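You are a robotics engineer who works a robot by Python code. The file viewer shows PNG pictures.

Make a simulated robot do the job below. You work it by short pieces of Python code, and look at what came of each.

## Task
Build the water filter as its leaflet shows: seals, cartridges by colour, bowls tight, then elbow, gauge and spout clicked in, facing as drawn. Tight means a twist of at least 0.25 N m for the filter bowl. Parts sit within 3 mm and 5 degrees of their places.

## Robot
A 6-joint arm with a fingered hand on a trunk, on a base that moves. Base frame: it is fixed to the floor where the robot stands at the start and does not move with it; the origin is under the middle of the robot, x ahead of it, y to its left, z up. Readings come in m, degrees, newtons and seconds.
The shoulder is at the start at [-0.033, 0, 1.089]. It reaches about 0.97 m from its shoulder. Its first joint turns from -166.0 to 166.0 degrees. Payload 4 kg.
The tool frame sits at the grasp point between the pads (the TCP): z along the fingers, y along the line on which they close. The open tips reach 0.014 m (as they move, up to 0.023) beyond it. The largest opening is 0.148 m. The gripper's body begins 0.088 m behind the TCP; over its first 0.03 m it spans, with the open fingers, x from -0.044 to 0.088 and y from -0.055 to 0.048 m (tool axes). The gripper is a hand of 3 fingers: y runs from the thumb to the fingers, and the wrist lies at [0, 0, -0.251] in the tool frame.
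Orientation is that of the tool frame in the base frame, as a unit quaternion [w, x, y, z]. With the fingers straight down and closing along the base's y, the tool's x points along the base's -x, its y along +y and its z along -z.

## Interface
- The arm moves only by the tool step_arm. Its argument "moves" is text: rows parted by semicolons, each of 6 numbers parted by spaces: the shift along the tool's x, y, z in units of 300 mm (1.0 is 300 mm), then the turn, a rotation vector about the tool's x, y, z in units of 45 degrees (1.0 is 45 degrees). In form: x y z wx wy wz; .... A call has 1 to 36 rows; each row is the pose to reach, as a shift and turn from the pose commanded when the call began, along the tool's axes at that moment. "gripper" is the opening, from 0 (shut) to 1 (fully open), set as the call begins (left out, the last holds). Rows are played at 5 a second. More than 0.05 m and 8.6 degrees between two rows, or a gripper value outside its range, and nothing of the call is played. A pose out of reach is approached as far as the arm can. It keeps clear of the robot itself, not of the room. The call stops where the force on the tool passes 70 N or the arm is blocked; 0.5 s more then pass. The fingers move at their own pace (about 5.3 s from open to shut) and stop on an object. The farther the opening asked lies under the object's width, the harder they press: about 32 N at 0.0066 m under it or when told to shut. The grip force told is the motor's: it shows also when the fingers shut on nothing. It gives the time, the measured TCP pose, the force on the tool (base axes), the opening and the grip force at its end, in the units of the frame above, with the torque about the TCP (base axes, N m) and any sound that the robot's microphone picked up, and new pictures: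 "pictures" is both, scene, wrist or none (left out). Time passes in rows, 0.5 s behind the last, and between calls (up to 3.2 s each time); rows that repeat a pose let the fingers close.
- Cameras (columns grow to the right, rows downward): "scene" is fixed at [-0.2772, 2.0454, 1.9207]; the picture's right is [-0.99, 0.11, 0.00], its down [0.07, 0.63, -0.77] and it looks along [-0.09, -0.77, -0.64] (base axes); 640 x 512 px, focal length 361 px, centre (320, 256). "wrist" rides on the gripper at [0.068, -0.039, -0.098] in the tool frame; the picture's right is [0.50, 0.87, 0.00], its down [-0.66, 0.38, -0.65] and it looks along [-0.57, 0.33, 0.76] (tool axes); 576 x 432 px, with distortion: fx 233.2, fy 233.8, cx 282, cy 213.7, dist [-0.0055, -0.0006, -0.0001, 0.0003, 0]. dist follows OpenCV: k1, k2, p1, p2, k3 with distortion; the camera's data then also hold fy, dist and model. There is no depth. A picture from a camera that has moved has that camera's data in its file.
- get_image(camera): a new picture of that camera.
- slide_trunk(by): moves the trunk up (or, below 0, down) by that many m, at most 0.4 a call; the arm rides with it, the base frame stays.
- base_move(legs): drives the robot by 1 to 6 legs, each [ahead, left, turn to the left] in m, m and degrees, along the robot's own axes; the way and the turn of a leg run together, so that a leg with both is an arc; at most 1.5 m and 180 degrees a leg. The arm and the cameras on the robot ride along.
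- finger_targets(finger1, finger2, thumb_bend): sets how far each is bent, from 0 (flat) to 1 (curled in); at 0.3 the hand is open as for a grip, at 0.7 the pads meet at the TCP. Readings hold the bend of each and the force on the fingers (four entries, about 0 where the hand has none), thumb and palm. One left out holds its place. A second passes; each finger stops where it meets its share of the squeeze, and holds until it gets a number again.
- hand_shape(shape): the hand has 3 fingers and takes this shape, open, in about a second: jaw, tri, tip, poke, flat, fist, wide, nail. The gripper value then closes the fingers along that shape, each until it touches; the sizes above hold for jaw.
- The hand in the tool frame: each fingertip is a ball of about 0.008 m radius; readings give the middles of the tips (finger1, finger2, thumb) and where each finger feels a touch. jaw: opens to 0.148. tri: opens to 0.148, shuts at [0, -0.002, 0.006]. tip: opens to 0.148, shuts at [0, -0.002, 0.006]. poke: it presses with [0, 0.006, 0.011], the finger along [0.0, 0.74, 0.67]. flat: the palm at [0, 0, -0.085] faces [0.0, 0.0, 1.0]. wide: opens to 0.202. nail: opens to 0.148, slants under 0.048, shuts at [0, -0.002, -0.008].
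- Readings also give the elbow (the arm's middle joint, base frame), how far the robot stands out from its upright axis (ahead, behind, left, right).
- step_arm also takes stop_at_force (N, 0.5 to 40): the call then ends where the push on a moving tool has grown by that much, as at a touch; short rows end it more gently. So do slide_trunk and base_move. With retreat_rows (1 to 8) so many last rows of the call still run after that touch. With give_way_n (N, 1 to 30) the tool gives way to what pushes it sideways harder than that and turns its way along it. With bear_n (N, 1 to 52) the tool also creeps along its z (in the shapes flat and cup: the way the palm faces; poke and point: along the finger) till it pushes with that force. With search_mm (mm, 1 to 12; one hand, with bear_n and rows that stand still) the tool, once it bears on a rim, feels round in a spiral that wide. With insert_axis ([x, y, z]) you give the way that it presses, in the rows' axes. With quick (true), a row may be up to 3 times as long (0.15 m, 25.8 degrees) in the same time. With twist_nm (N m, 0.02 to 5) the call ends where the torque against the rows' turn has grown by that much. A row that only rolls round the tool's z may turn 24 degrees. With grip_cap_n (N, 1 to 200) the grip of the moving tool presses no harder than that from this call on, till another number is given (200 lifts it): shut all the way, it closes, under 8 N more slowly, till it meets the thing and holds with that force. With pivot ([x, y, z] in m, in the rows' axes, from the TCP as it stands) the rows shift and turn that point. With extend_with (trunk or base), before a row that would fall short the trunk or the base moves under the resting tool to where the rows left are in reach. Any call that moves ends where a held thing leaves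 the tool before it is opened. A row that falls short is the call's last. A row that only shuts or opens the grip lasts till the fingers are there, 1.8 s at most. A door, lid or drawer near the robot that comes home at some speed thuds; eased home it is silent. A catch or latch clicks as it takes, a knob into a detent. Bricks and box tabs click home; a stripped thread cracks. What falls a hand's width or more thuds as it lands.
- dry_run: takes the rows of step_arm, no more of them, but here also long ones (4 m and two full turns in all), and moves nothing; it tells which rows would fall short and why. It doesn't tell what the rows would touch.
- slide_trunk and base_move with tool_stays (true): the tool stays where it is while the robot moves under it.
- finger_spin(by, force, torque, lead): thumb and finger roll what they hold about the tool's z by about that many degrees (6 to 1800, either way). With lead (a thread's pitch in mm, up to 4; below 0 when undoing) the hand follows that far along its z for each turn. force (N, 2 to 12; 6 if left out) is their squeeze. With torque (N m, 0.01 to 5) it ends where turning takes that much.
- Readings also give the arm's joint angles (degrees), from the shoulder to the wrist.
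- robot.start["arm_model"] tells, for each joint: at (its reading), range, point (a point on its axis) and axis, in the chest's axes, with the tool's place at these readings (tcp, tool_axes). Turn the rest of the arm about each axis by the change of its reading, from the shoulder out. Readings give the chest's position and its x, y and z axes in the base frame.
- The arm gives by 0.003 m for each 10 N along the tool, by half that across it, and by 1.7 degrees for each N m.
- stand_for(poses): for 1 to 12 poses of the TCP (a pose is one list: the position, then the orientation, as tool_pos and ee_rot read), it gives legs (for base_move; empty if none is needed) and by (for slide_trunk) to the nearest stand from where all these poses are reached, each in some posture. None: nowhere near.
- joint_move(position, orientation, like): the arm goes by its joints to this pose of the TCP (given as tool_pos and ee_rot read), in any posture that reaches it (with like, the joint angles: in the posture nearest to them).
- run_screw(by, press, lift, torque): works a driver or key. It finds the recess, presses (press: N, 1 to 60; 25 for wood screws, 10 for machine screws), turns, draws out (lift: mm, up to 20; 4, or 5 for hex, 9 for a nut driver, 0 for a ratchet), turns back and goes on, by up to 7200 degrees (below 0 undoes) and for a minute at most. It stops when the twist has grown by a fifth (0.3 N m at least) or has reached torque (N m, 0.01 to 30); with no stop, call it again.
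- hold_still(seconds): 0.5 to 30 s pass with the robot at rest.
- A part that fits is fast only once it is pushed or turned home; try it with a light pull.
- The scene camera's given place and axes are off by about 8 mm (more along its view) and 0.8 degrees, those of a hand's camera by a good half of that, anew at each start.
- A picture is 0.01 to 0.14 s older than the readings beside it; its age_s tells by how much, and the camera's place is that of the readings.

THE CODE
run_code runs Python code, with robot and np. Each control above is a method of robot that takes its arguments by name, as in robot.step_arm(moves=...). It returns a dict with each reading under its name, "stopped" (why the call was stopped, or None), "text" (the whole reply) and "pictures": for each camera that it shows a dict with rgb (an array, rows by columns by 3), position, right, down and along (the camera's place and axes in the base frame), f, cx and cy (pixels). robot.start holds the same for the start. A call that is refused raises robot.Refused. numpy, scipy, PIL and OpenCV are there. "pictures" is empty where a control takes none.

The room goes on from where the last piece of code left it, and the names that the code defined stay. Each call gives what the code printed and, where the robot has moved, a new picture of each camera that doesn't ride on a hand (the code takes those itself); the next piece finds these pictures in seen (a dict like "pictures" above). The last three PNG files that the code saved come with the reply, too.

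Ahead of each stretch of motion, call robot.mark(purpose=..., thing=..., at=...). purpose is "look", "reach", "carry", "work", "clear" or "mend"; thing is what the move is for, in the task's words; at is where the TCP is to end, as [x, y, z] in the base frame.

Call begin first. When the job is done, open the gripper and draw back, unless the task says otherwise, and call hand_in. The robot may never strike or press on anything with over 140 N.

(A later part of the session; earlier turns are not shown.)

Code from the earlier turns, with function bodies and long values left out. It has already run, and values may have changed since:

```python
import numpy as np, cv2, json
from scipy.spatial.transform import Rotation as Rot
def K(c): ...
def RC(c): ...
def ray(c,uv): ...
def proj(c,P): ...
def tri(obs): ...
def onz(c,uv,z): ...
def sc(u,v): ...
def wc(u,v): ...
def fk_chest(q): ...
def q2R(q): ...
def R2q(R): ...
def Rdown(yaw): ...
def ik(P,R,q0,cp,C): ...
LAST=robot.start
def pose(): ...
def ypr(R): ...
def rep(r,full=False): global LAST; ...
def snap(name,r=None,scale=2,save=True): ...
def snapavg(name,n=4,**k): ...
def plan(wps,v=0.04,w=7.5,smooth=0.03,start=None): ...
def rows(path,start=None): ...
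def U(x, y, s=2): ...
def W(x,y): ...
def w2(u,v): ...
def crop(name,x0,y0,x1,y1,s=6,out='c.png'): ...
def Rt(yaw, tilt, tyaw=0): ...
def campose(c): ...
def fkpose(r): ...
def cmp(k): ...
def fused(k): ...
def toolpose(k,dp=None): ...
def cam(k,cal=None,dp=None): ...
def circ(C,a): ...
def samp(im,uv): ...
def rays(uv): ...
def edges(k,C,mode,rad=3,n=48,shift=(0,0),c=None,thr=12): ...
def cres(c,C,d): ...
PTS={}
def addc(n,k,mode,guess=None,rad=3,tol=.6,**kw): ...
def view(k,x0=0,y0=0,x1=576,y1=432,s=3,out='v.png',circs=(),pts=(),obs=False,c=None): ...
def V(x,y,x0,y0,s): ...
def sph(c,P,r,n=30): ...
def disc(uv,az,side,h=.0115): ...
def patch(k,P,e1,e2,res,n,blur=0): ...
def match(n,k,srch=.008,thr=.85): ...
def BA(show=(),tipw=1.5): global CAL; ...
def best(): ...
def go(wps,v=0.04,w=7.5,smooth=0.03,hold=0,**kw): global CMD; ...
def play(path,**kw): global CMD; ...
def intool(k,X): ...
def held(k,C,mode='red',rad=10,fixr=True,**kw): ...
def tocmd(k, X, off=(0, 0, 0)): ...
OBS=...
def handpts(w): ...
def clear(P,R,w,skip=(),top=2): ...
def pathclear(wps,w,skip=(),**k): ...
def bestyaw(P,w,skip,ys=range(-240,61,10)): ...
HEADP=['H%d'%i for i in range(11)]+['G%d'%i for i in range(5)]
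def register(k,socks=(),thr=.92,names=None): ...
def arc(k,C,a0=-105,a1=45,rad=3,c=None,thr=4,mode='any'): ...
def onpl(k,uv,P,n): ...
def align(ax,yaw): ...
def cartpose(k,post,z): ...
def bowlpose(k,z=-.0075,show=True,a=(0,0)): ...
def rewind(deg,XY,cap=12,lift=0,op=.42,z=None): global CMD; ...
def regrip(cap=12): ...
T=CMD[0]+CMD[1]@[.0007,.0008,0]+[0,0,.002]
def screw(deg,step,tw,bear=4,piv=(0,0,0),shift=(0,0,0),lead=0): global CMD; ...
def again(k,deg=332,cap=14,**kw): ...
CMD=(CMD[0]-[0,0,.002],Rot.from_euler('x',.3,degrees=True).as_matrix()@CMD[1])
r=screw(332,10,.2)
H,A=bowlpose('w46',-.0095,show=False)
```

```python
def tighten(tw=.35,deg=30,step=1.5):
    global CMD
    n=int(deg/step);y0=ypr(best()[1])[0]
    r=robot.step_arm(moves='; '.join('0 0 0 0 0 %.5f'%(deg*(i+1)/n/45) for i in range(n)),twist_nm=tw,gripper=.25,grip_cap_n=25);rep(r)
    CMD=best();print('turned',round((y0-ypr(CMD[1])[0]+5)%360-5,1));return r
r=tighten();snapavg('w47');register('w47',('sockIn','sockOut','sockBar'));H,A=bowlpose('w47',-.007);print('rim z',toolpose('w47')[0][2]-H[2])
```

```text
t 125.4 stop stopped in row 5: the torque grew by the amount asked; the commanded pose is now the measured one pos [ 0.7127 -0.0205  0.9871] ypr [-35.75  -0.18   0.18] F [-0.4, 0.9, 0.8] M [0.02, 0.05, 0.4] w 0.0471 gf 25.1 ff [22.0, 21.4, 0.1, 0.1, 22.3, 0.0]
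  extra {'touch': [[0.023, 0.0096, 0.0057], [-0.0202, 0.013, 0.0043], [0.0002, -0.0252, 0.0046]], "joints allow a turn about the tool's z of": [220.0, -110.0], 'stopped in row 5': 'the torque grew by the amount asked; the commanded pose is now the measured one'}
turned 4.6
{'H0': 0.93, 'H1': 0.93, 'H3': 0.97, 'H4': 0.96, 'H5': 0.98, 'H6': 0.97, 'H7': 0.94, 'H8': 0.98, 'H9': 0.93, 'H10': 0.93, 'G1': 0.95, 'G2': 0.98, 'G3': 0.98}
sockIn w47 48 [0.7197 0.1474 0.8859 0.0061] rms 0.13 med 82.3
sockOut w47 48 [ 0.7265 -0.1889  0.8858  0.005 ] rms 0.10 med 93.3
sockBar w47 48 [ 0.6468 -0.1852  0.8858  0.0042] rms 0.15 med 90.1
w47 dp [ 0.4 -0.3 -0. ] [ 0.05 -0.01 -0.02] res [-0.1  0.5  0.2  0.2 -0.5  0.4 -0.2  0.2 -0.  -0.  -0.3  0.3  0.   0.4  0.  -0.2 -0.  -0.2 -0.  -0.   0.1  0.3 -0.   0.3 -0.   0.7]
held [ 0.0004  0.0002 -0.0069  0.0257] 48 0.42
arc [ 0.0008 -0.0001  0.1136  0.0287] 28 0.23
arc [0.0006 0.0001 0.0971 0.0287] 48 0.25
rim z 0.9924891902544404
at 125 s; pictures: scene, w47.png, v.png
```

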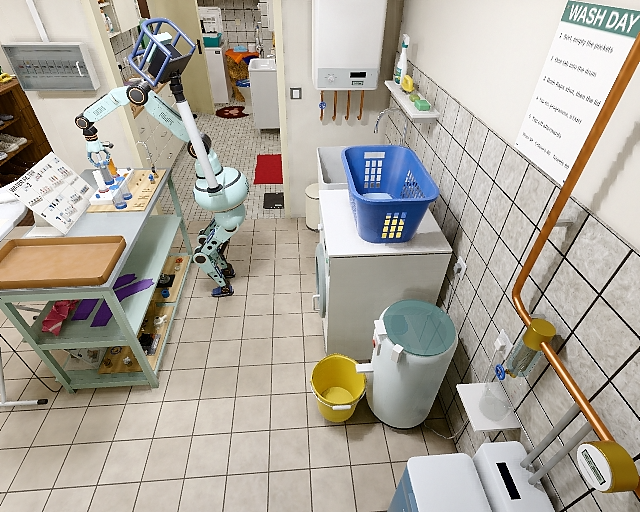

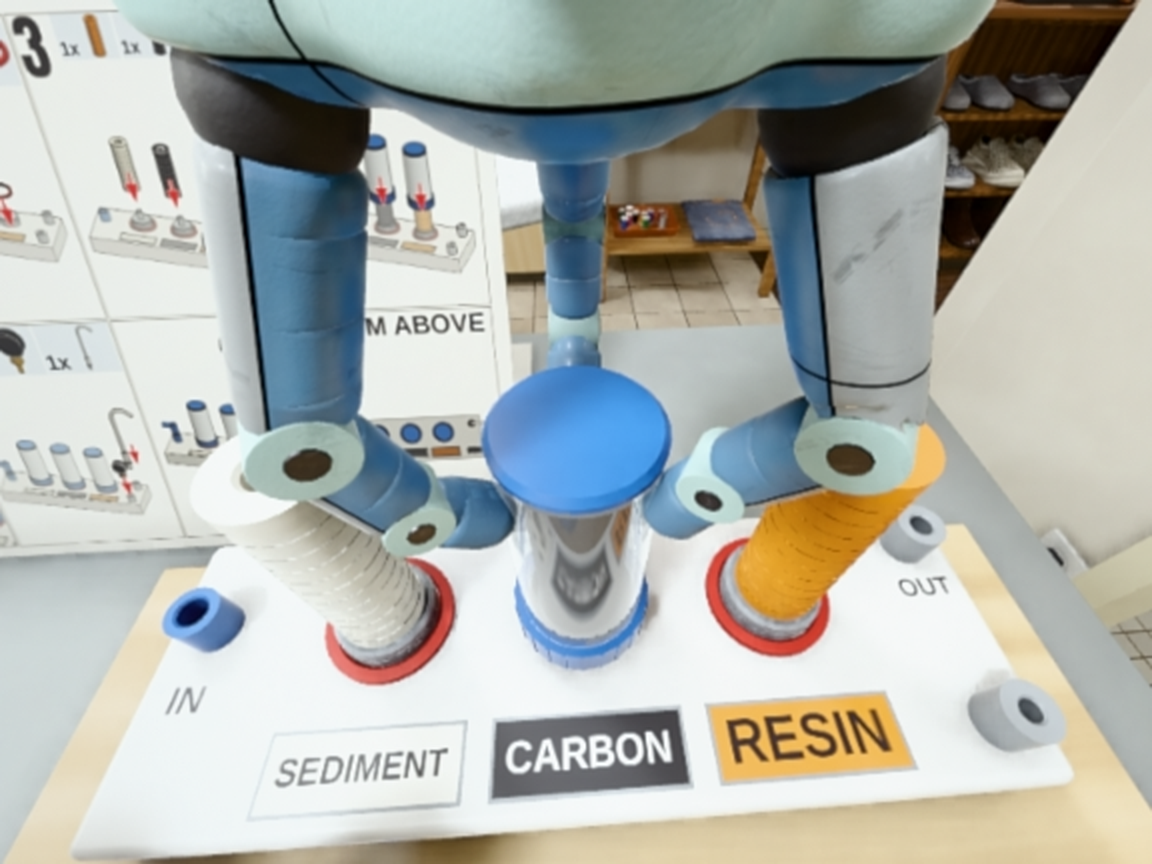

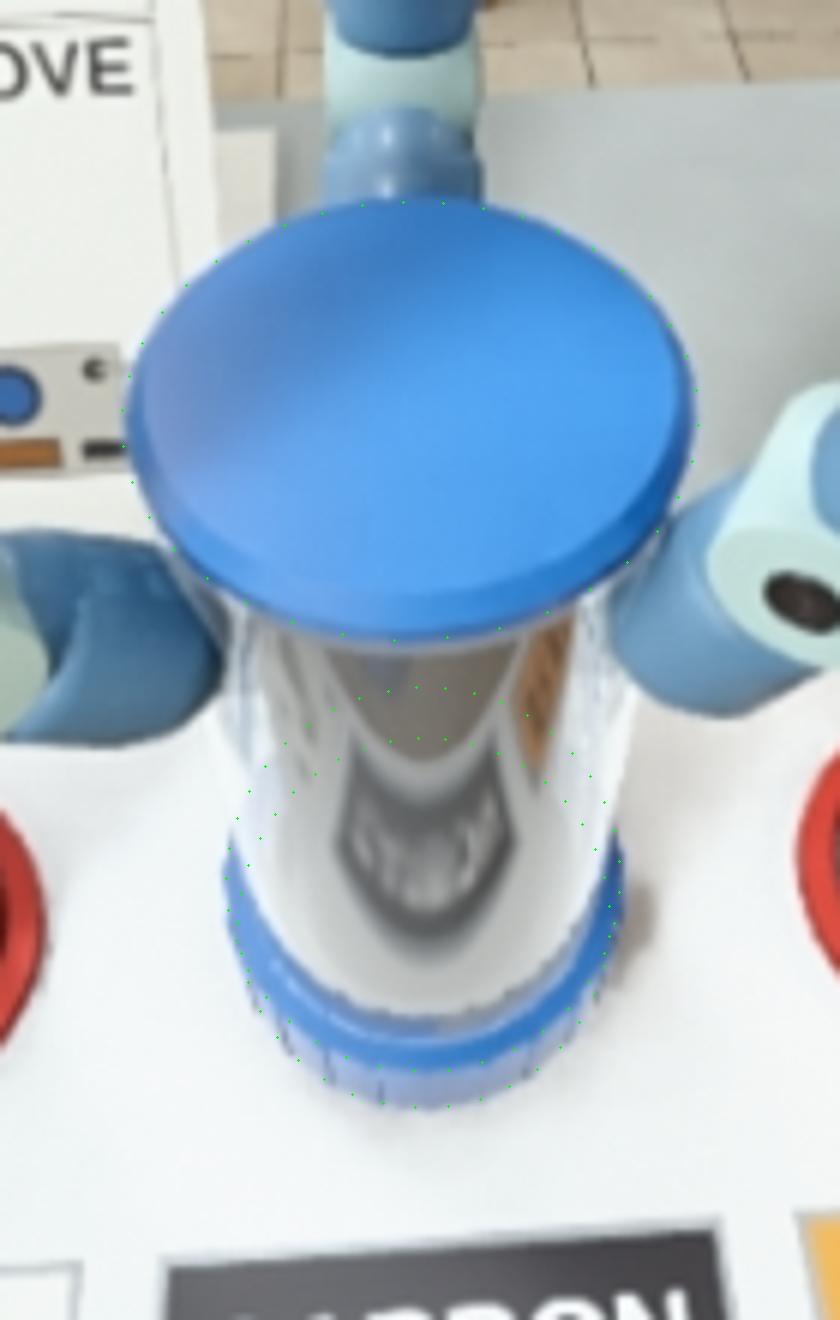

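```python
OBS['bowlM']=(*PTS['postM'][:2],.026,.87,.995);del OBS['black']
robot.mark(purpose='clear',thing='filter bowl',at=list(CMD[0]+[0,0,.04]))
r=play([(CMD[0],CMD[1]),(CMD[0]+[0,0,.001],CMD[1])],gripper=.46)
Rg=Rdown(0);G=np.r_[.594,.0931,0.945];P=CMD[0]
wps=[([P[0],P[1],1.032],None),([G[0]+.015,G[1]-.015,1.022],Rdown(-3)),(G+[0,0,.035],Rg)]
print(pathclear(wps,.068,('bowlM',)),clear(G,Rg,.068,('bowl2',)))
robot.mark(purpose='reach',thing='filter bowl',at=list(G))
path=plan(wps,w=8.2,smooth=.02,start=CMD);path+=plan([(G,None)],v=.015,start=path[-1]);play(path);snapavg('w48')
H0,A0=bowlpose('w48',-.005)
ct=cam(None)
for a,b in[((305,462),(851,458)),((420,529),(710,500)),((385,539),(738,513))]: print(disc(U(*a),30,-1,.0095),disc(U(*b),-90,1,.0095))
```

```text
t 126.9 stop None pos [ 0.7123 -0.0216  0.9868] ypr [-36.47  -0.29   0.22] F [-0.1, 0.2, -0.3] M [-0.01, 0.0, 0.04] w 0.0676 gf 0.2 ff [0.1, 0.1, 0.0, 0.0, 0.1, 0.0]
  extra {"joints allow a turn about the tool's z of": [220.0, -110.0]}
  best [ 0.7122 -0.0216  0.9857] best-cmd [ 0.  -0.4 -0.7] [-0.01 -0.06 -0.71]
(17.0, 'bowl2') [(46.5, 'bowl3'), (59.3, 'white')]
t 129.9 stop None pos [0.5963 0.0955 0.9454] ypr [-1.03 -0.11  0.  ] F [-0.1, 0.2, 0.6] M [0.01, -0.03, 0.0] w 0.0676 gf 0.0 ff [0.0, 0.0, 0.1, 0.0, 0.0, 0.0]
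  extra {"joints allow a turn about the tool's z of": [240.0, -90.0]}
  best [0.5956 0.0951 0.9445] best-cmd [ 1.6  2.  -0.5] [ 0.1  -0.16 -0.98]
held [ 0.0021 -0.0009 -0.0048  0.0257] 48 0.34
arc [-0.0009  0.0013  0.1157  0.0287] 34 0.42
arc [-0.003   0.0028  0.0992  0.0287] 30 0.46
[ 0.0565 -0.0405] [ 0.0577 -0.0417]
[ 0.0459 -0.009 ] [ 0.0392 -0.015 ]
[ 0.053 -0.011] [ 0.0456 -0.0148]
at 130 s; pictures: scene, w48.png, v.png
```

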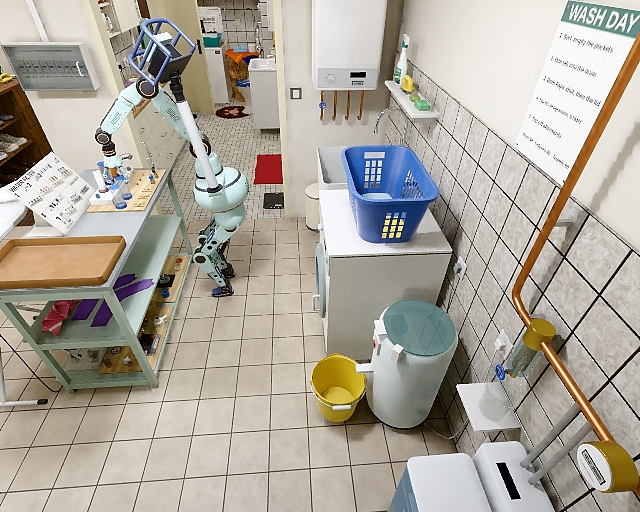

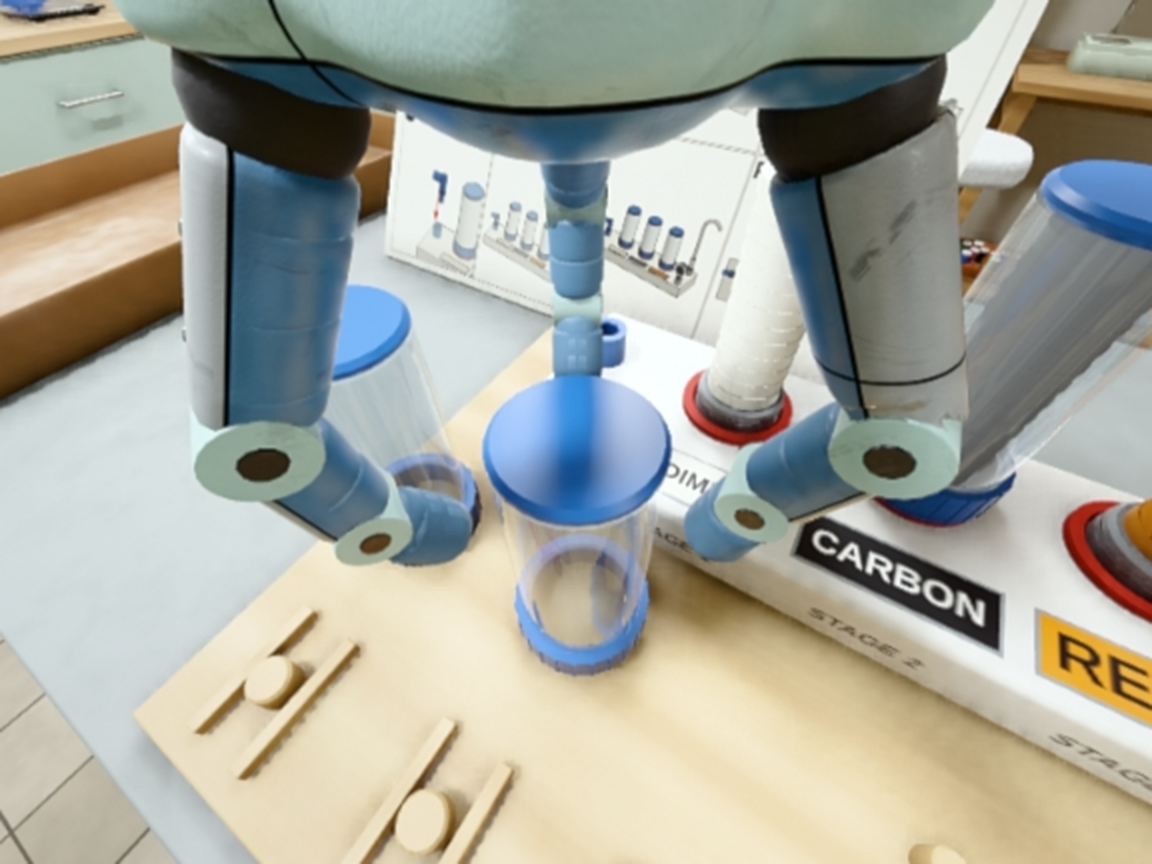

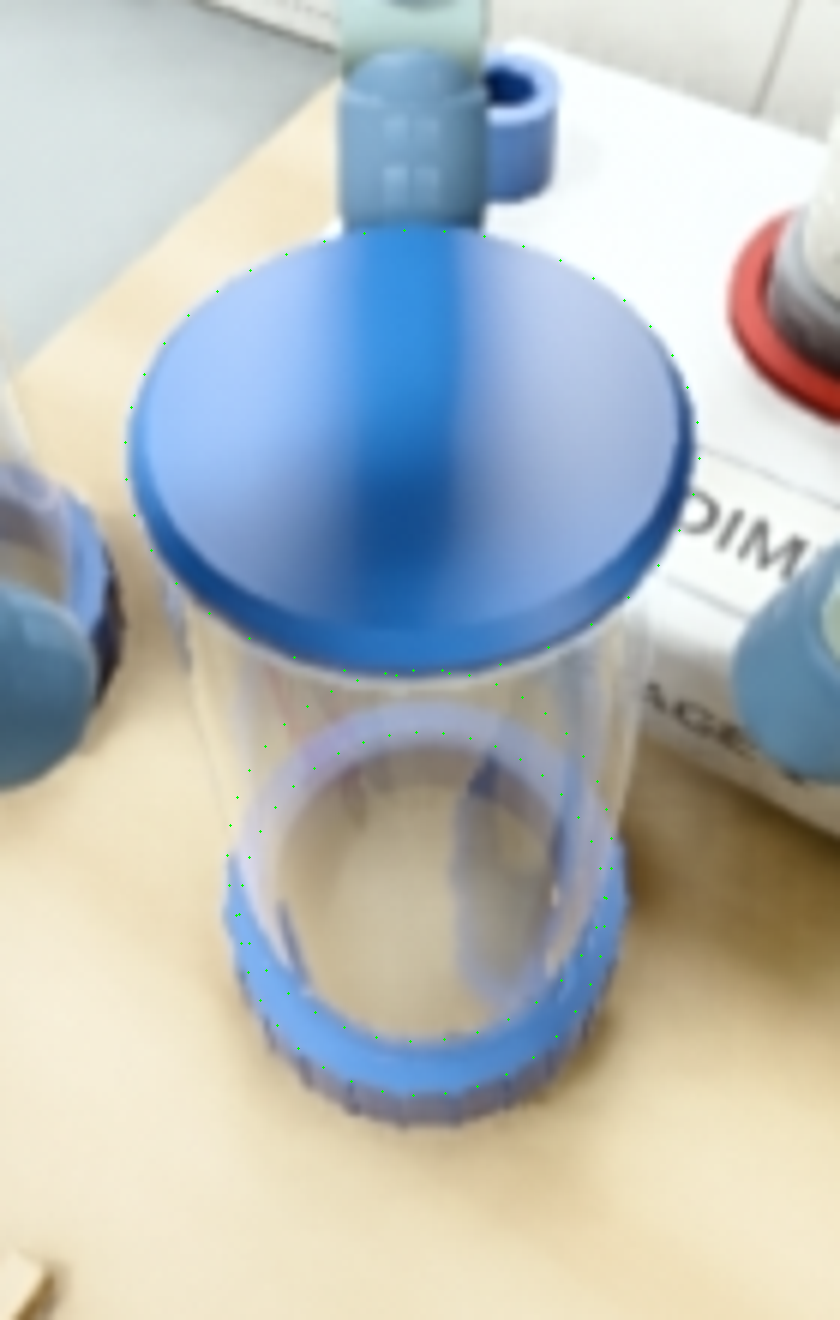

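```python
CMD=(CMD[0]+[.001,.001,0],Rot.from_euler('z',-.8,degrees=True).as_matrix()@CMD[1])
d=CMD[1]@np.r_[H0[:2]-[0.0003,.0007],0]
r=play([(CMD[0]+d,CMD[1])]*4,gripper=0.25,grip_cap_n=20);snapavg('w49',save=False);H,A=bowlpose('w49',-.0065,show=False)
assert .043<r['grip_width']<.052
del OBS['bowl2']
Rp=Rdown(83);T=np.r_[PTS['postL'][:2]-[.0015,0],.993]-Rp@np.array([0,.001,H[2]+.1205]);P=CMD[0]
robot.mark(purpose='carry',thing='filter bowl',at=[T[0],T[1],.995])
wps=[([P[0],P[1],1.01],Rdown(10)),([P[0]+.015,P[1]-.003,1.118],Rdown(45)),([T[0],T[1],1.12],Rp),(T,None)]
print(pathclear(wps,.05),robot.dry_run(moves=rows(plan(wps,start=CMD),CMD))['text'])
go(wps,v=.035,smooth=.02);snapavg('w50',scale=2);print(LAST['joint angles'])
register('w50');H,A=bowlpose('w50',-.007);print('cart',intool('w50',[*PTS['postL'][:2],.982]))
```

```text
t 131.1 stop None pos [0.5953 0.0927 0.9454] ypr [-1.03 -0.11  0.  ] F [0.1, -0.2, -0.8] M [0.02, -0.03, 0.0] w 0.0466 gf 20.0 ff [17.0, 16.1, 0.1, 0.1, 16.9, 0.0]
  extra {'mean force': [0.24, -0.08, 0.01], 'touch': [[0.0226, 0.0115, 0.0053], [-0.0205, 0.0128, 0.005], [0.0003, -0.0244, 0.0052]], "joints allow a turn about the tool's z of": [240.0, -90.0]}
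  best [0.5937 0.0928 0.944 ] best-cmd [ 0.5  0.3 -1. ] [ 0.07 -0.1  -0.12]
held [ 0.0009  0.0005 -0.0069  0.0257] 47 0.53
arc [-0.      0.0017  0.1136  0.0287] 35 0.21
arc [0.0003 0.0016 0.0971 0.0287] 50 0.35
(46.9, 'bowl3') every row is in reach
fingertips at the last pose, as now bent (base frame): [[0.699, 0.044, 1.102], [0.706, 0.094, 1.102], [0.746, 0.064, 1.102]]
t 134.2 stop None pos [0.7179 0.0663 1.1062] ypr [83.19 -0.09 -0.08] F [0.0, -0.5, -1.2] M [0.02, 0.01, 0.03] w 0.0466 gf 20.2 ff [17.0, 15.9, 0.0, 0.0, 16.8, 0.1]
  extra {'touch': [[0.0223, 0.0125, 0.0048], [-0.021, 0.0131, 0.0056], [0.0001, -0.0239, 0.0046]], "joints allow a turn about the tool's z of": [330.0, 0.0]}
  best [0.7168 0.0664 1.1048] best-cmd [ 0.3 -0.6 -1.8] [ 0.03 -0.07  0.26]
[-7.2, 22.3, 0.0, 70.0, -1.2, 78.5, -165.9]
{}
w50 dp [0. 0. 0.] [0. 0. 0.] res []
held [ 0.002   0.0006 -0.0081  0.0257] 47 0.39
arc [0.0005 0.0018 0.1124 0.0287] 33 0.16
arc [0.0005 0.0015 0.0959 0.0287] 43 0.32
cart [-0.0006  0.0001  0.1229]
at 134 s; pictures: scene, w50.png, v.png
```

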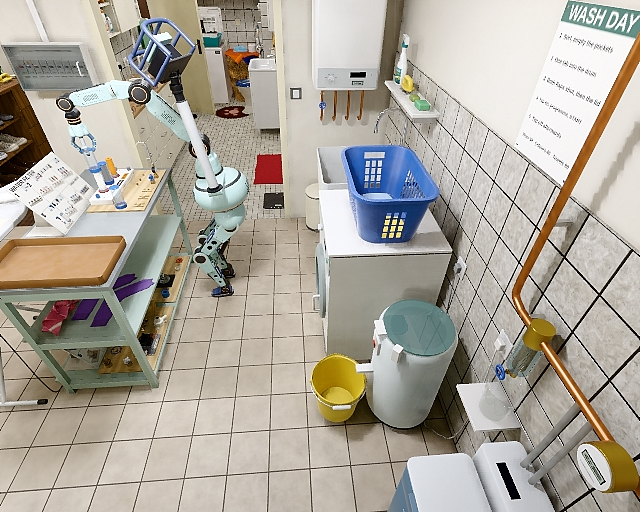

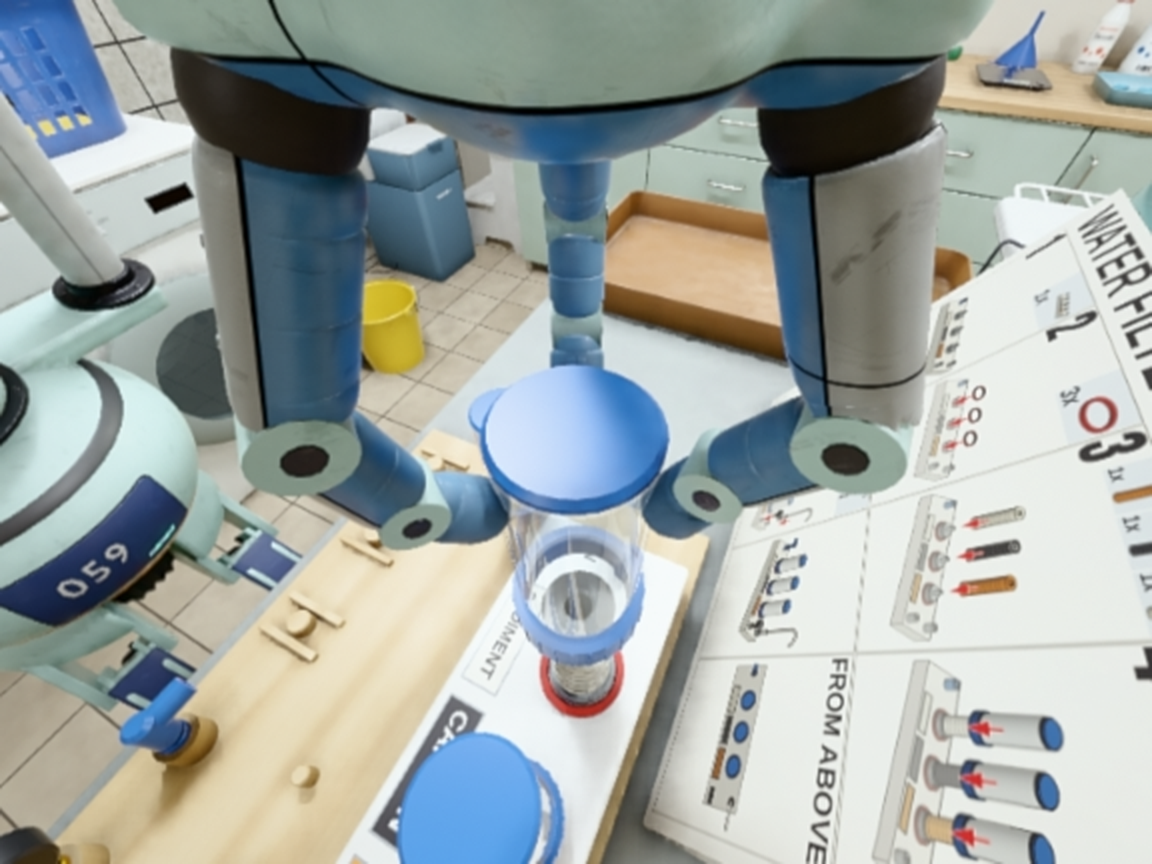

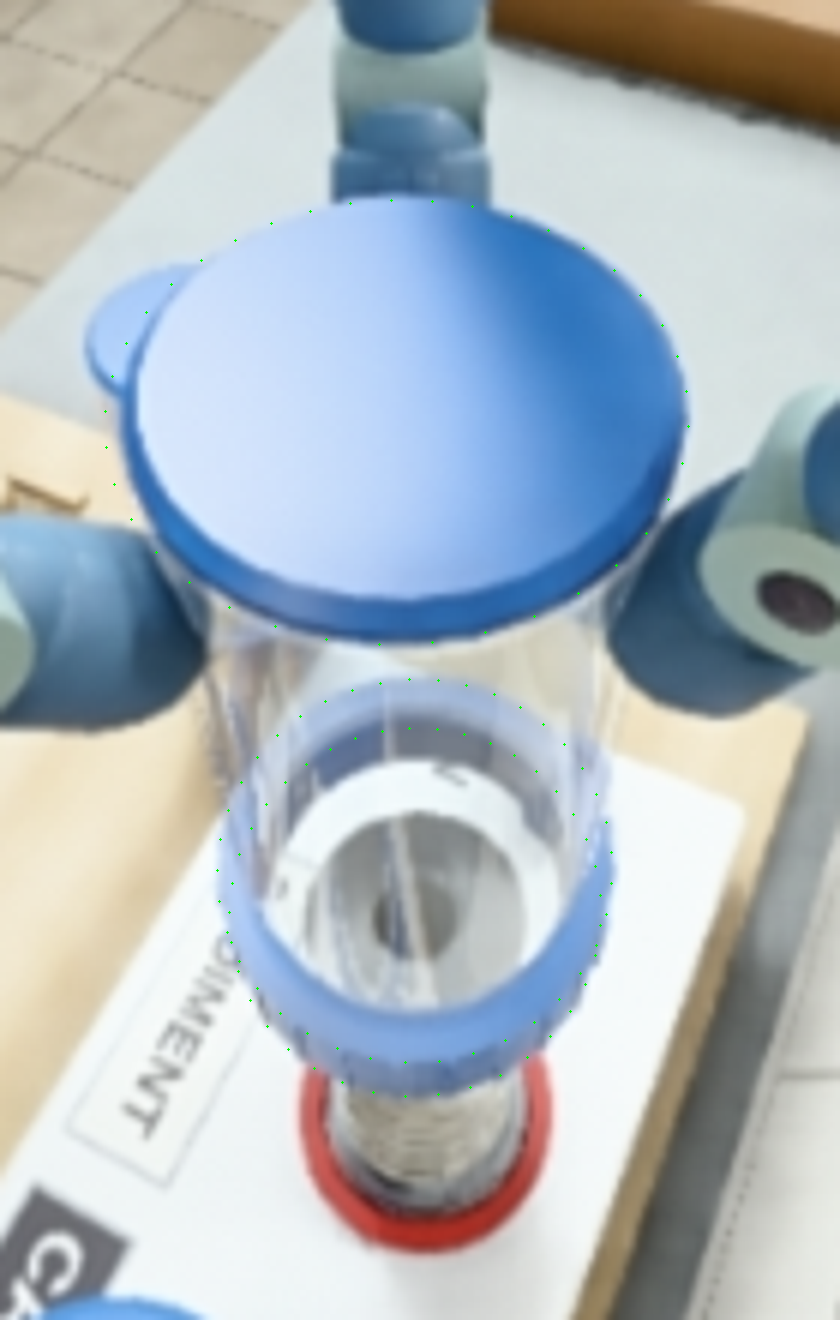

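```python
ALLP=HEADP+[n for n in PTS if n[0]=='L']
register('w50',names=ALLP,thr=.9);print('cart',intool('w50',[*PTS['postL'][:2],.982]))
AB=np.array([0.0002,.0016,.1135])
T=tocmd('w50',[*PTS['postL'][:2],.887],AB);print(T-CMD[0])
r=go([([T[0],T[1],CMD[0][2]-.008],None),(T,None)],v=.016,smooth=0.004);snapavg('w51')
register('w51',names=ALLP,thr=.9);H,A=bowlpose('w51',-.007);print('boss',intool('w51',[*PTS['postL'][:2],.882]))
T=tocmd('w51',[*PTS['postL'][:2],.882],AB);print(T-CMD[0]);z0=best()[0][2]
if np.linalg.norm((T-CMD[0])[:2])<.002:
    Rk=CMD[1]
    r=go([(T+[0,0,.001],None),(T-[0,0,.008],None)],v=.003,smooth=0,stop_at_force=5);snapavg('w52');print('sank',z0-best()[0][2])
    CMD=(np.r_[T[:2],CMD[0][2]],Rk)
    register('w52',names=ALLP,thr=.9);P,R=toolpose('w52');print('bottom',P+R@AB)
```

```text
{'H2': 0.91, 'L1': 0.98, 'L2': 0.98, 'L3': 0.95, 'L4': 0.96, 'L5': 0.98, 'L6': 0.94, 'L8': 0.92, 'L11': 0.97, 'L12': 0.93}
w50 dp [ 1.5 -0.3  1.2] [ 0.03  0.02 -0.02] res [ 0.1  0.2 -0.1  0.2 -0.1 -0.1 -0.1 -0.4  0.2  0.1  0.1  0.2 -0.1  0.   0.5  0.3  0.2  0.  -0.5 -0.4]
cart [-0.0006  0.0016  0.1241]
[ 0.0001  0.0008 -0.1056]
t 136.1 stop None pos [0.7163 0.0688 1.0021] ypr [83.19 -0.01 -0.16] F [0.3, 0.3, -1.7] M [-0.04, -0.02, 0.03] w 0.0466 gf 20.1 ff [17.3, 15.4, 0.0, 0.0, 17.4, 0.0]
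  extra {'touch': [[0.0224, 0.0122, 0.0048], [-0.0203, 0.0126, 0.0058], [0.0004, -0.0253, 0.0055]], "joints allow a turn about the tool's z of": [330.0, 0.0]}
  best [0.716  0.0683 1.0006] best-cmd [-0.6  0.5 -0.3] [-0.04 -0.17  0.15]
{'H2': 0.91, 'L1': 0.98, 'L2': 0.98, 'L5': 0.98, 'L6': 0.92}
w51 dp [ 2.  -0.   1.6] [ 0.   -0.01 -0.01] res [ 0.   0.2  0.1  0.1 -0.1  0.1 -0.2 -0.3  0.   0.   0.1 -0. ]
held [ 0.0014  0.0005 -0.0072  0.0257] 47 0.53
arc [0.0009 0.0017 0.1133 0.0287] 33 0.17
arc [0.0003 0.0016 0.0968 0.0287] 48 0.2
boss [0.0014 0.0017 0.1202]
[-0.0002 -0.0012 -0.0067]
t 137.7 stop stopped in row 5: the force on the tool changed by as much as was asked; the commanded pose now lies on the row's line, as far along as the tool got pos [0.7161 0.0671 0.9949] ypr [83.19 -0.01 -0.16] F [-1.9, -0.2, 1.3] M [0.01, 0.05, 0.0] w 0.0467 gf 20.2 ff [19.0, 16.6, 0.0, 0.0, 16.8, 0.1]
  extra {'touch': [[0.0224, 0.0115, 0.0049], [-0.0208, 0.0132, 0.0052], [0.0004, -0.0239, 0.0046]], "joints allow a turn about the tool's z of": [330.0, 0.0], 'stopped in row 5': "the force on the tool changed by as much as was asked; the commanded pose now lies on the row's line, as far along as the tool got"}
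  best [0.716  0.0674 0.9945] best-cmd [0. 0. 0.] [0. 0. 0.]
sank 0.006123540694343177
{'L1': 0.98, 'L2': 0.98, 'L5': 0.98, 'L6': 0.92}
w52 dp [ 2.3 -0.3  0.7] [-0.01 -0.01 -0.02] res [ 0.1  0.3 -0.1  0.  -0.1 -0.4 -0.1 -0.   0.1  0. ]
bottom [0.7174 0.0671 0.8816]
at 138 s; pictures: scene, w51.png, v.png, w52.png
```

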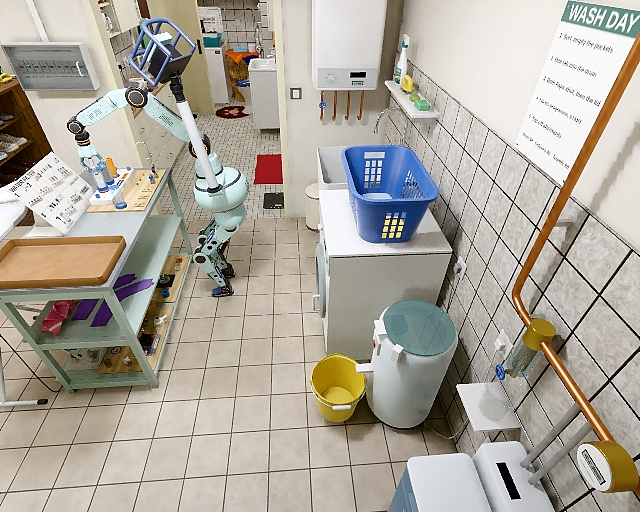

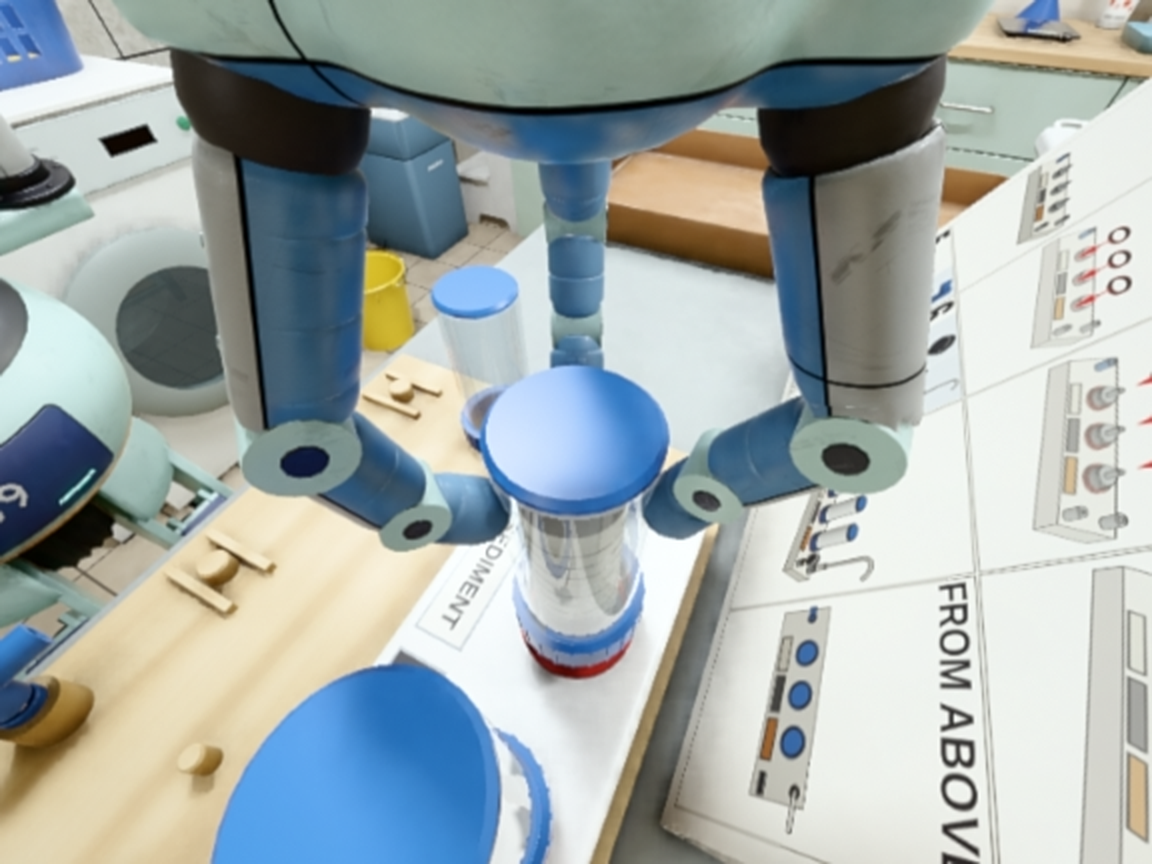

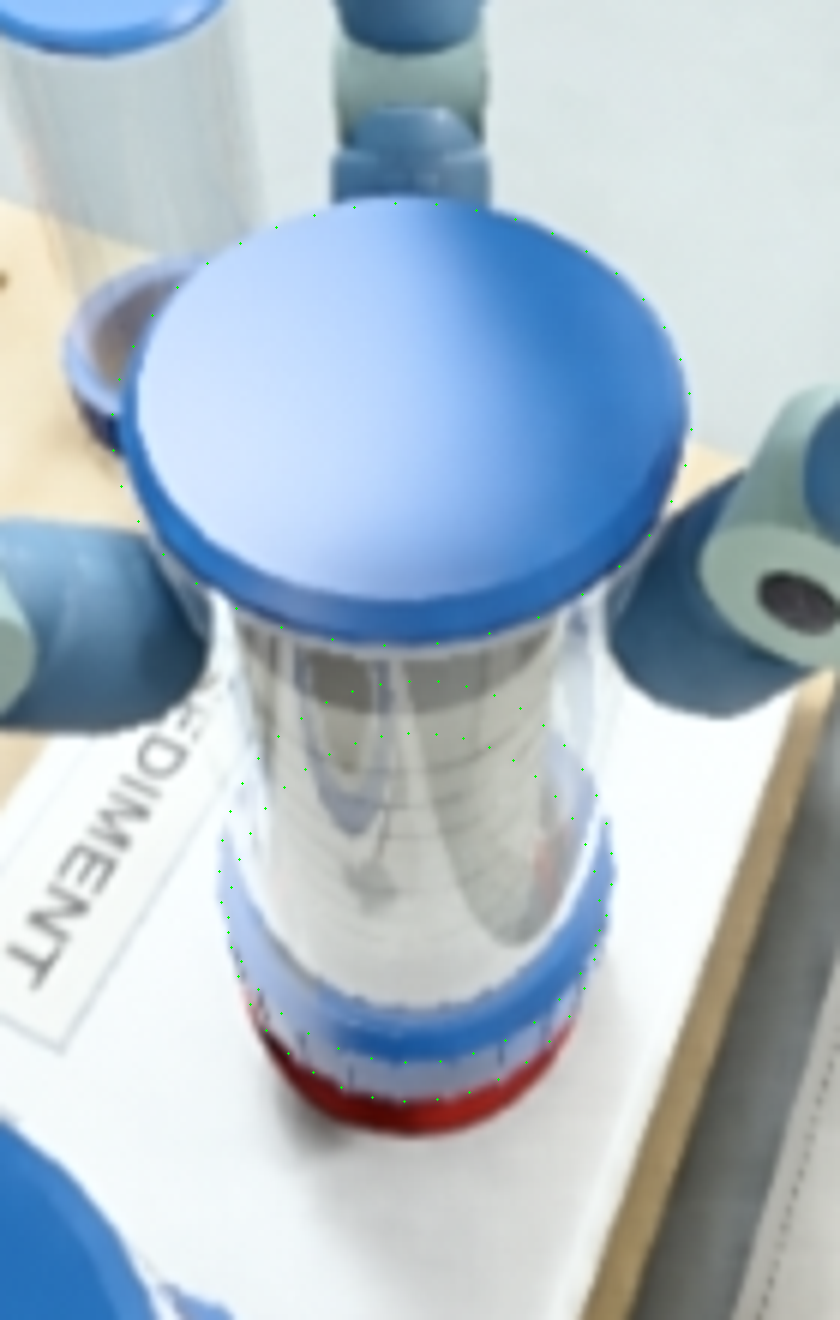

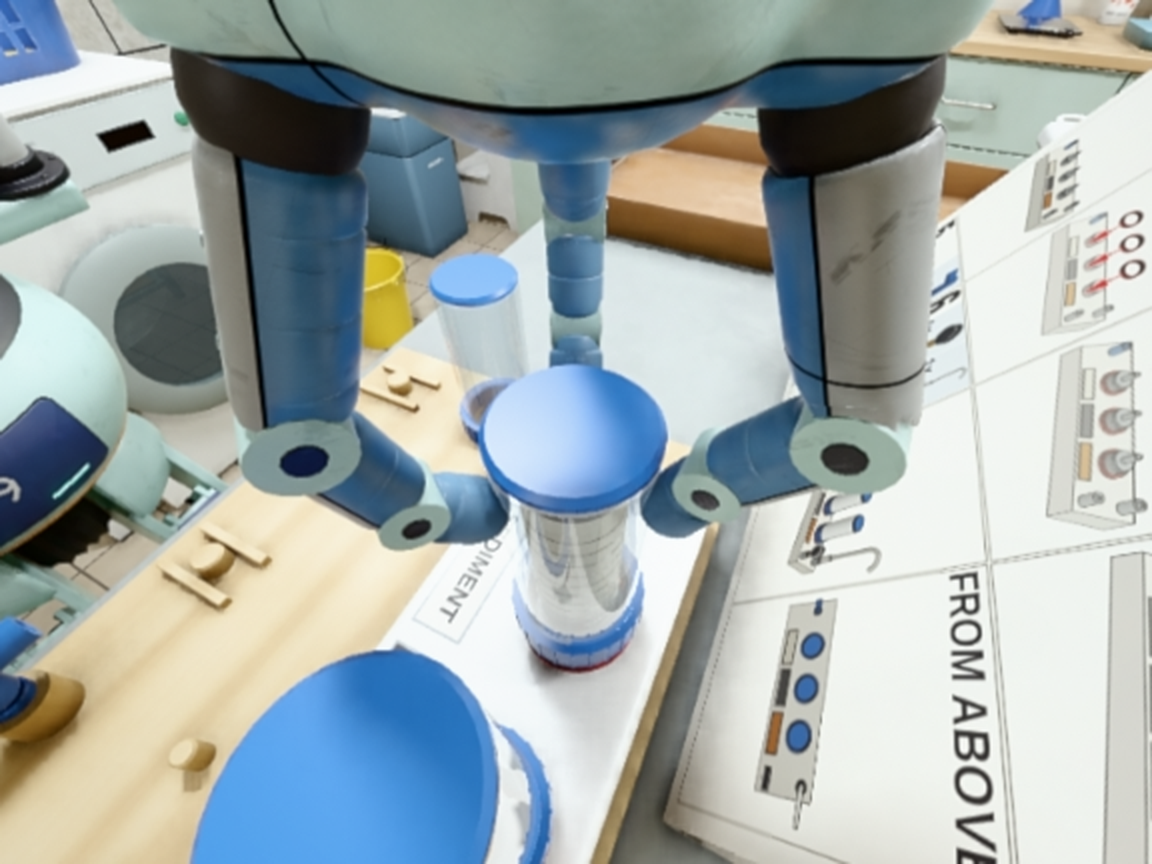

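```python
robot.mark(purpose='work',thing='filter bowl',at=list(CMD[0]-[0,0,.009]))
try: r=screw(292,14,.2,bear=5,piv=(.0003,.0011,0),shift=(-.0003,0,0))
except robot.Refused as e:
    print(e);r=screw(292,8.4,.2,bear=5,piv=(.0003,.0011,0),shift=(-.0003,0,0))
snapavg('w53');H,A=bowlpose('w53',-.007,show=False);print('rim z',toolpose('w53')[0][2]-H[2],CMD[0])
```

```text
t 142.3 stop None pos [0.717  0.0684 0.993 ] ypr [150.82   0.     0.  ] F [-0.8, -3.1, 3.4] M [-0.06, 0.06, -0.01] w 0.0473 gf 20.3 ff [19.7, 16.8, 0.0, 0.1, 18.2, 0.1]
  extra {'touch': [[0.0219, 0.0137, 0.0046], [-0.0205, 0.0133, 0.0051], [0.0002, -0.0235, 0.005]], "joints allow a turn about the tool's z of": [40.0, -300.0]}
  turned 292.3 sank 2.5 [0.716  0.0676 0.992 ] j7 126.8
held [ 0.0014 -0.0002 -0.0091  0.0257] 48 0.38
arc [0.0008 0.0012 0.1114 0.0287] 34 0.2
arc [0.0007 0.0013 0.0949 0.0287] 46 0.21
rim z 1.00101552139647 [0.7153 0.0675 0.991 ]
at 142 s; pictures: scene, w53.png
```

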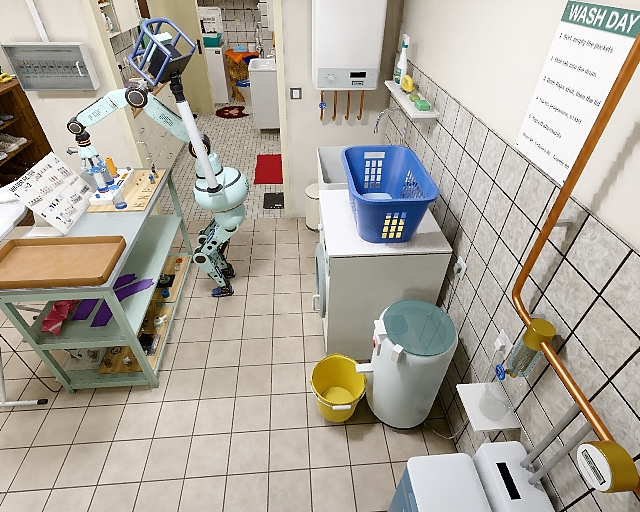

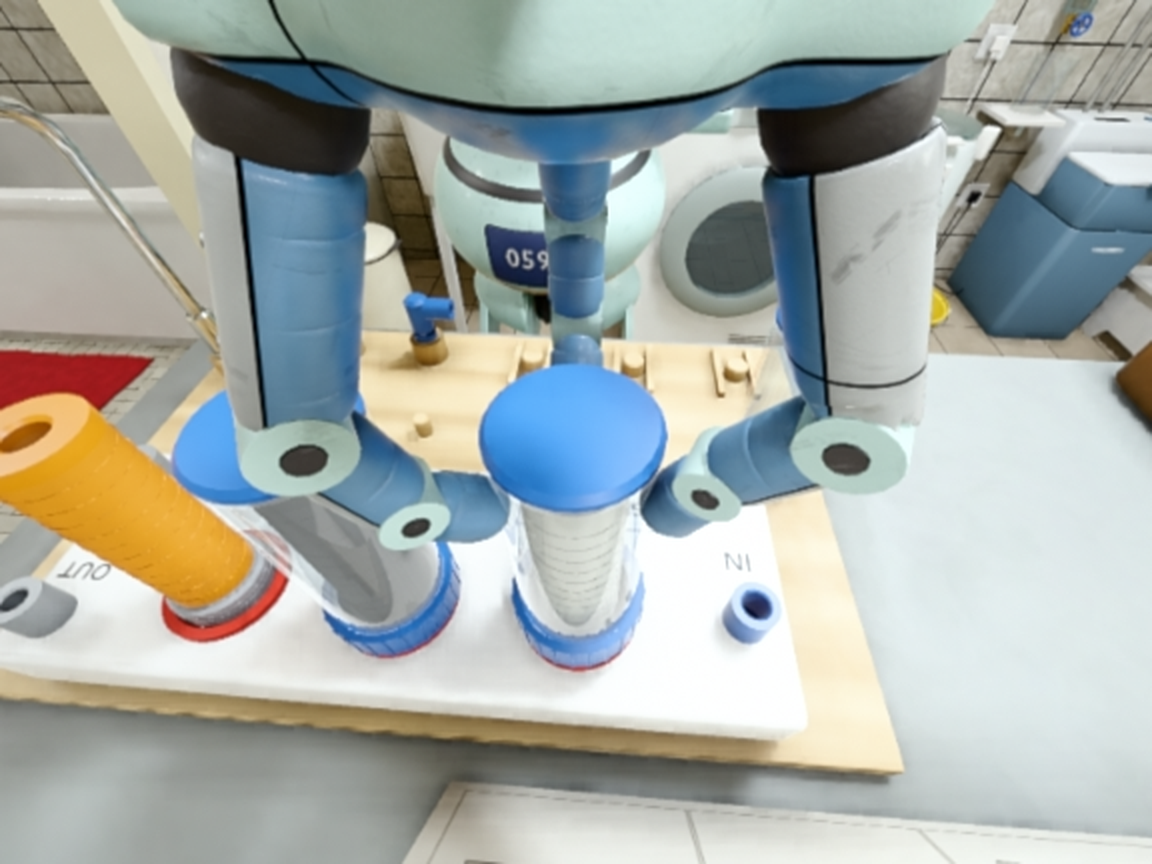

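```python
def stroke_back(deg,XY,zt,lift=.011,cap=14):
    global CMD
    P,R=CMD;T=np.r_[XY,P[2]];Z=lambda a:R@Rot.from_euler('z',-a,degrees=True).as_matrix()
    n=int(np.ceil((deg-14)/23.5));Lf=T+[0,0,lift]
    path=[((P+T)/2,R),(T+[0,0,.002],R),(Lf,Z(7))]+[(Lf,Z(7+(deg-14)*(i+1)/n)) for i in range(n)]+[(T+[0,0,.001],Z(deg))]
    r=play(path,gripper=.42);assert not r['stopped']
    b=best();CMD=(np.r_[CMD[0][:2],b[0][2]],CMD[1])
    assert abs(zt-b[0][2])<.006
    r=play([(np.r_[XY,zt],CMD[1])]*2,gripper=.25,grip_cap_n=cap);assert .042<r['grip_width']<.053
XY=np.array([.7155,.0668]);tot=292
for i in range(2):
    stroke_back(292,XY,.9925+(1105-tot)/360*.003-.0065)
    r=screw(292,18,.2,piv=(.0002,.0004,0));tot+=r['turned']
    if r['stopped']: break
snapavg('w54');H,A=bowlpose('w54',-.007,show=False);print('rim z',toolpose('w54')[0][2]-H[2],tot)
```

```text
t 147.0 stop None pos [0.7168 0.0687 0.9925] ypr [83.19  0.09  0.08] F [0.8, -0.2, -0.3] M [-0.03, -0.01, -0.03] w 0.062 gf 0.0 ff [0.0, 0.0, 0.0, 0.1, 0.0, 0.1]
  extra {"joints allow a turn about the tool's z of": [330.0, 0.0]}
  best [0.7158 0.0686 0.9914] best-cmd [ 0.3  1.8 -0.5] [-0.03  0.01  0.19]
t 147.9 stop None pos [0.7162 0.0679 0.9926] ypr [83.11  0.08 -0.09] F [-1.8, -1.2, -0.2] M [0.01, 0.03, 0.02] w 0.0467 gf 14.3 ff [11.6, 9.0, 0.1, 0.0, 9.4, 0.1]
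  extra {'touch': [[0.0222, 0.0126, 0.0058], [-0.0206, 0.0119, 0.0053], [-0.0001, -0.0242, 0.0049]], "joints allow a turn about the tool's z of": [330.0, 0.0]}
  best [0.7158 0.0674 0.9907] best-cmd [ 0.3  0.6 -2. ] [-0.1   0.03  0.12]
t 151.7 stop None pos [0.7165 0.0685 0.9889] ypr [150.93  -0.03  -0.11] F [-1.8, -3.2, 2.6] M [-0.01, -0.01, 0.04] w 0.0475 gf 13.4 ff [14.5, 10.7, 0.0, 0.1, 10.8, 0.0]
  extra {'touch': [[0.0219, 0.0136, 0.0047], [-0.0212, 0.0122, 0.0052], [0.0001, -0.024, 0.0055]], "joints allow a turn about the tool's z of": [40.0, -300.0]}
  turned 292.2 sank 2.6 [0.7155 0.0677 0.9881] j7 126.8
t 156.0 stop None pos [0.7165 0.0685 0.989 ] ypr [83.35  0.26  0.23] F [0.1, 0.8, -0.2] M [-0.02, -0.02, 0.01] w 0.062 gf 0.0 ff [0.1, 0.1, 0.0, 0.1, 0.0, 0.1]
  extra {"joints allow a turn about the tool's z of": [330.0, 0.0]}
  best [0.7154 0.0678 0.9875] best-cmd [-0.1  1.  -0.8] [-0.25  0.18  0.4 ]
t 156.9 stop None pos [0.7167 0.0675 0.9902] ypr [83.35  0.25  0.07] F [0.9, -0.2, -0.5] M [-0.05, 0.01, 0.01] w 0.0464 gf 13.7 ff [10.8, 11.1, 0.1, 0.1, 10.8, 0.0]
  extra {'touch': [[0.0218, 0.0138, 0.0047], [-0.022, 0.0117, 0.0054], [0.0008, -0.0251, 0.0049]], "joints allow a turn about the tool's z of": [330.0, 0.0]}
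  best [0.7157 0.0674 0.9892] best-cmd [ 0.2  0.6 -1.1] [-0.26  0.1   0.35]
t 160.7 stop None pos [0.7157 0.0688 0.9864] ypr [150.93   0.14   0.08] F [-0.2, -2.5, 3.0] M [0.0, 0.0, 0.03] w 0.0468 gf 14.4 ff [13.5, 11.9, 0.1, 0.0, 11.5, 0.0]
  extra {'touch': [[0.0227, 0.0146, 0.0049], [-0.0225, 0.0121, 0.0056], [0.0009, -0.0251, 0.0051]], "joints allow a turn about the tool's z of": [40.0, -300.0]}
  turned 292.5 sank 3.7 [0.7152 0.0676 0.9856] j7 126.9
held [ 0.0007  0.0008 -0.0078  0.0257] 47 0.58
arc [0.0003 0.001  0.1127 0.0287] 34 0.19
arc [0.0004 0.0011 0.0962 0.0287] 47 0.21
rim z 0.993666076297243 876.6606786779954
at 161 s; pictures: scene, w54.png
```

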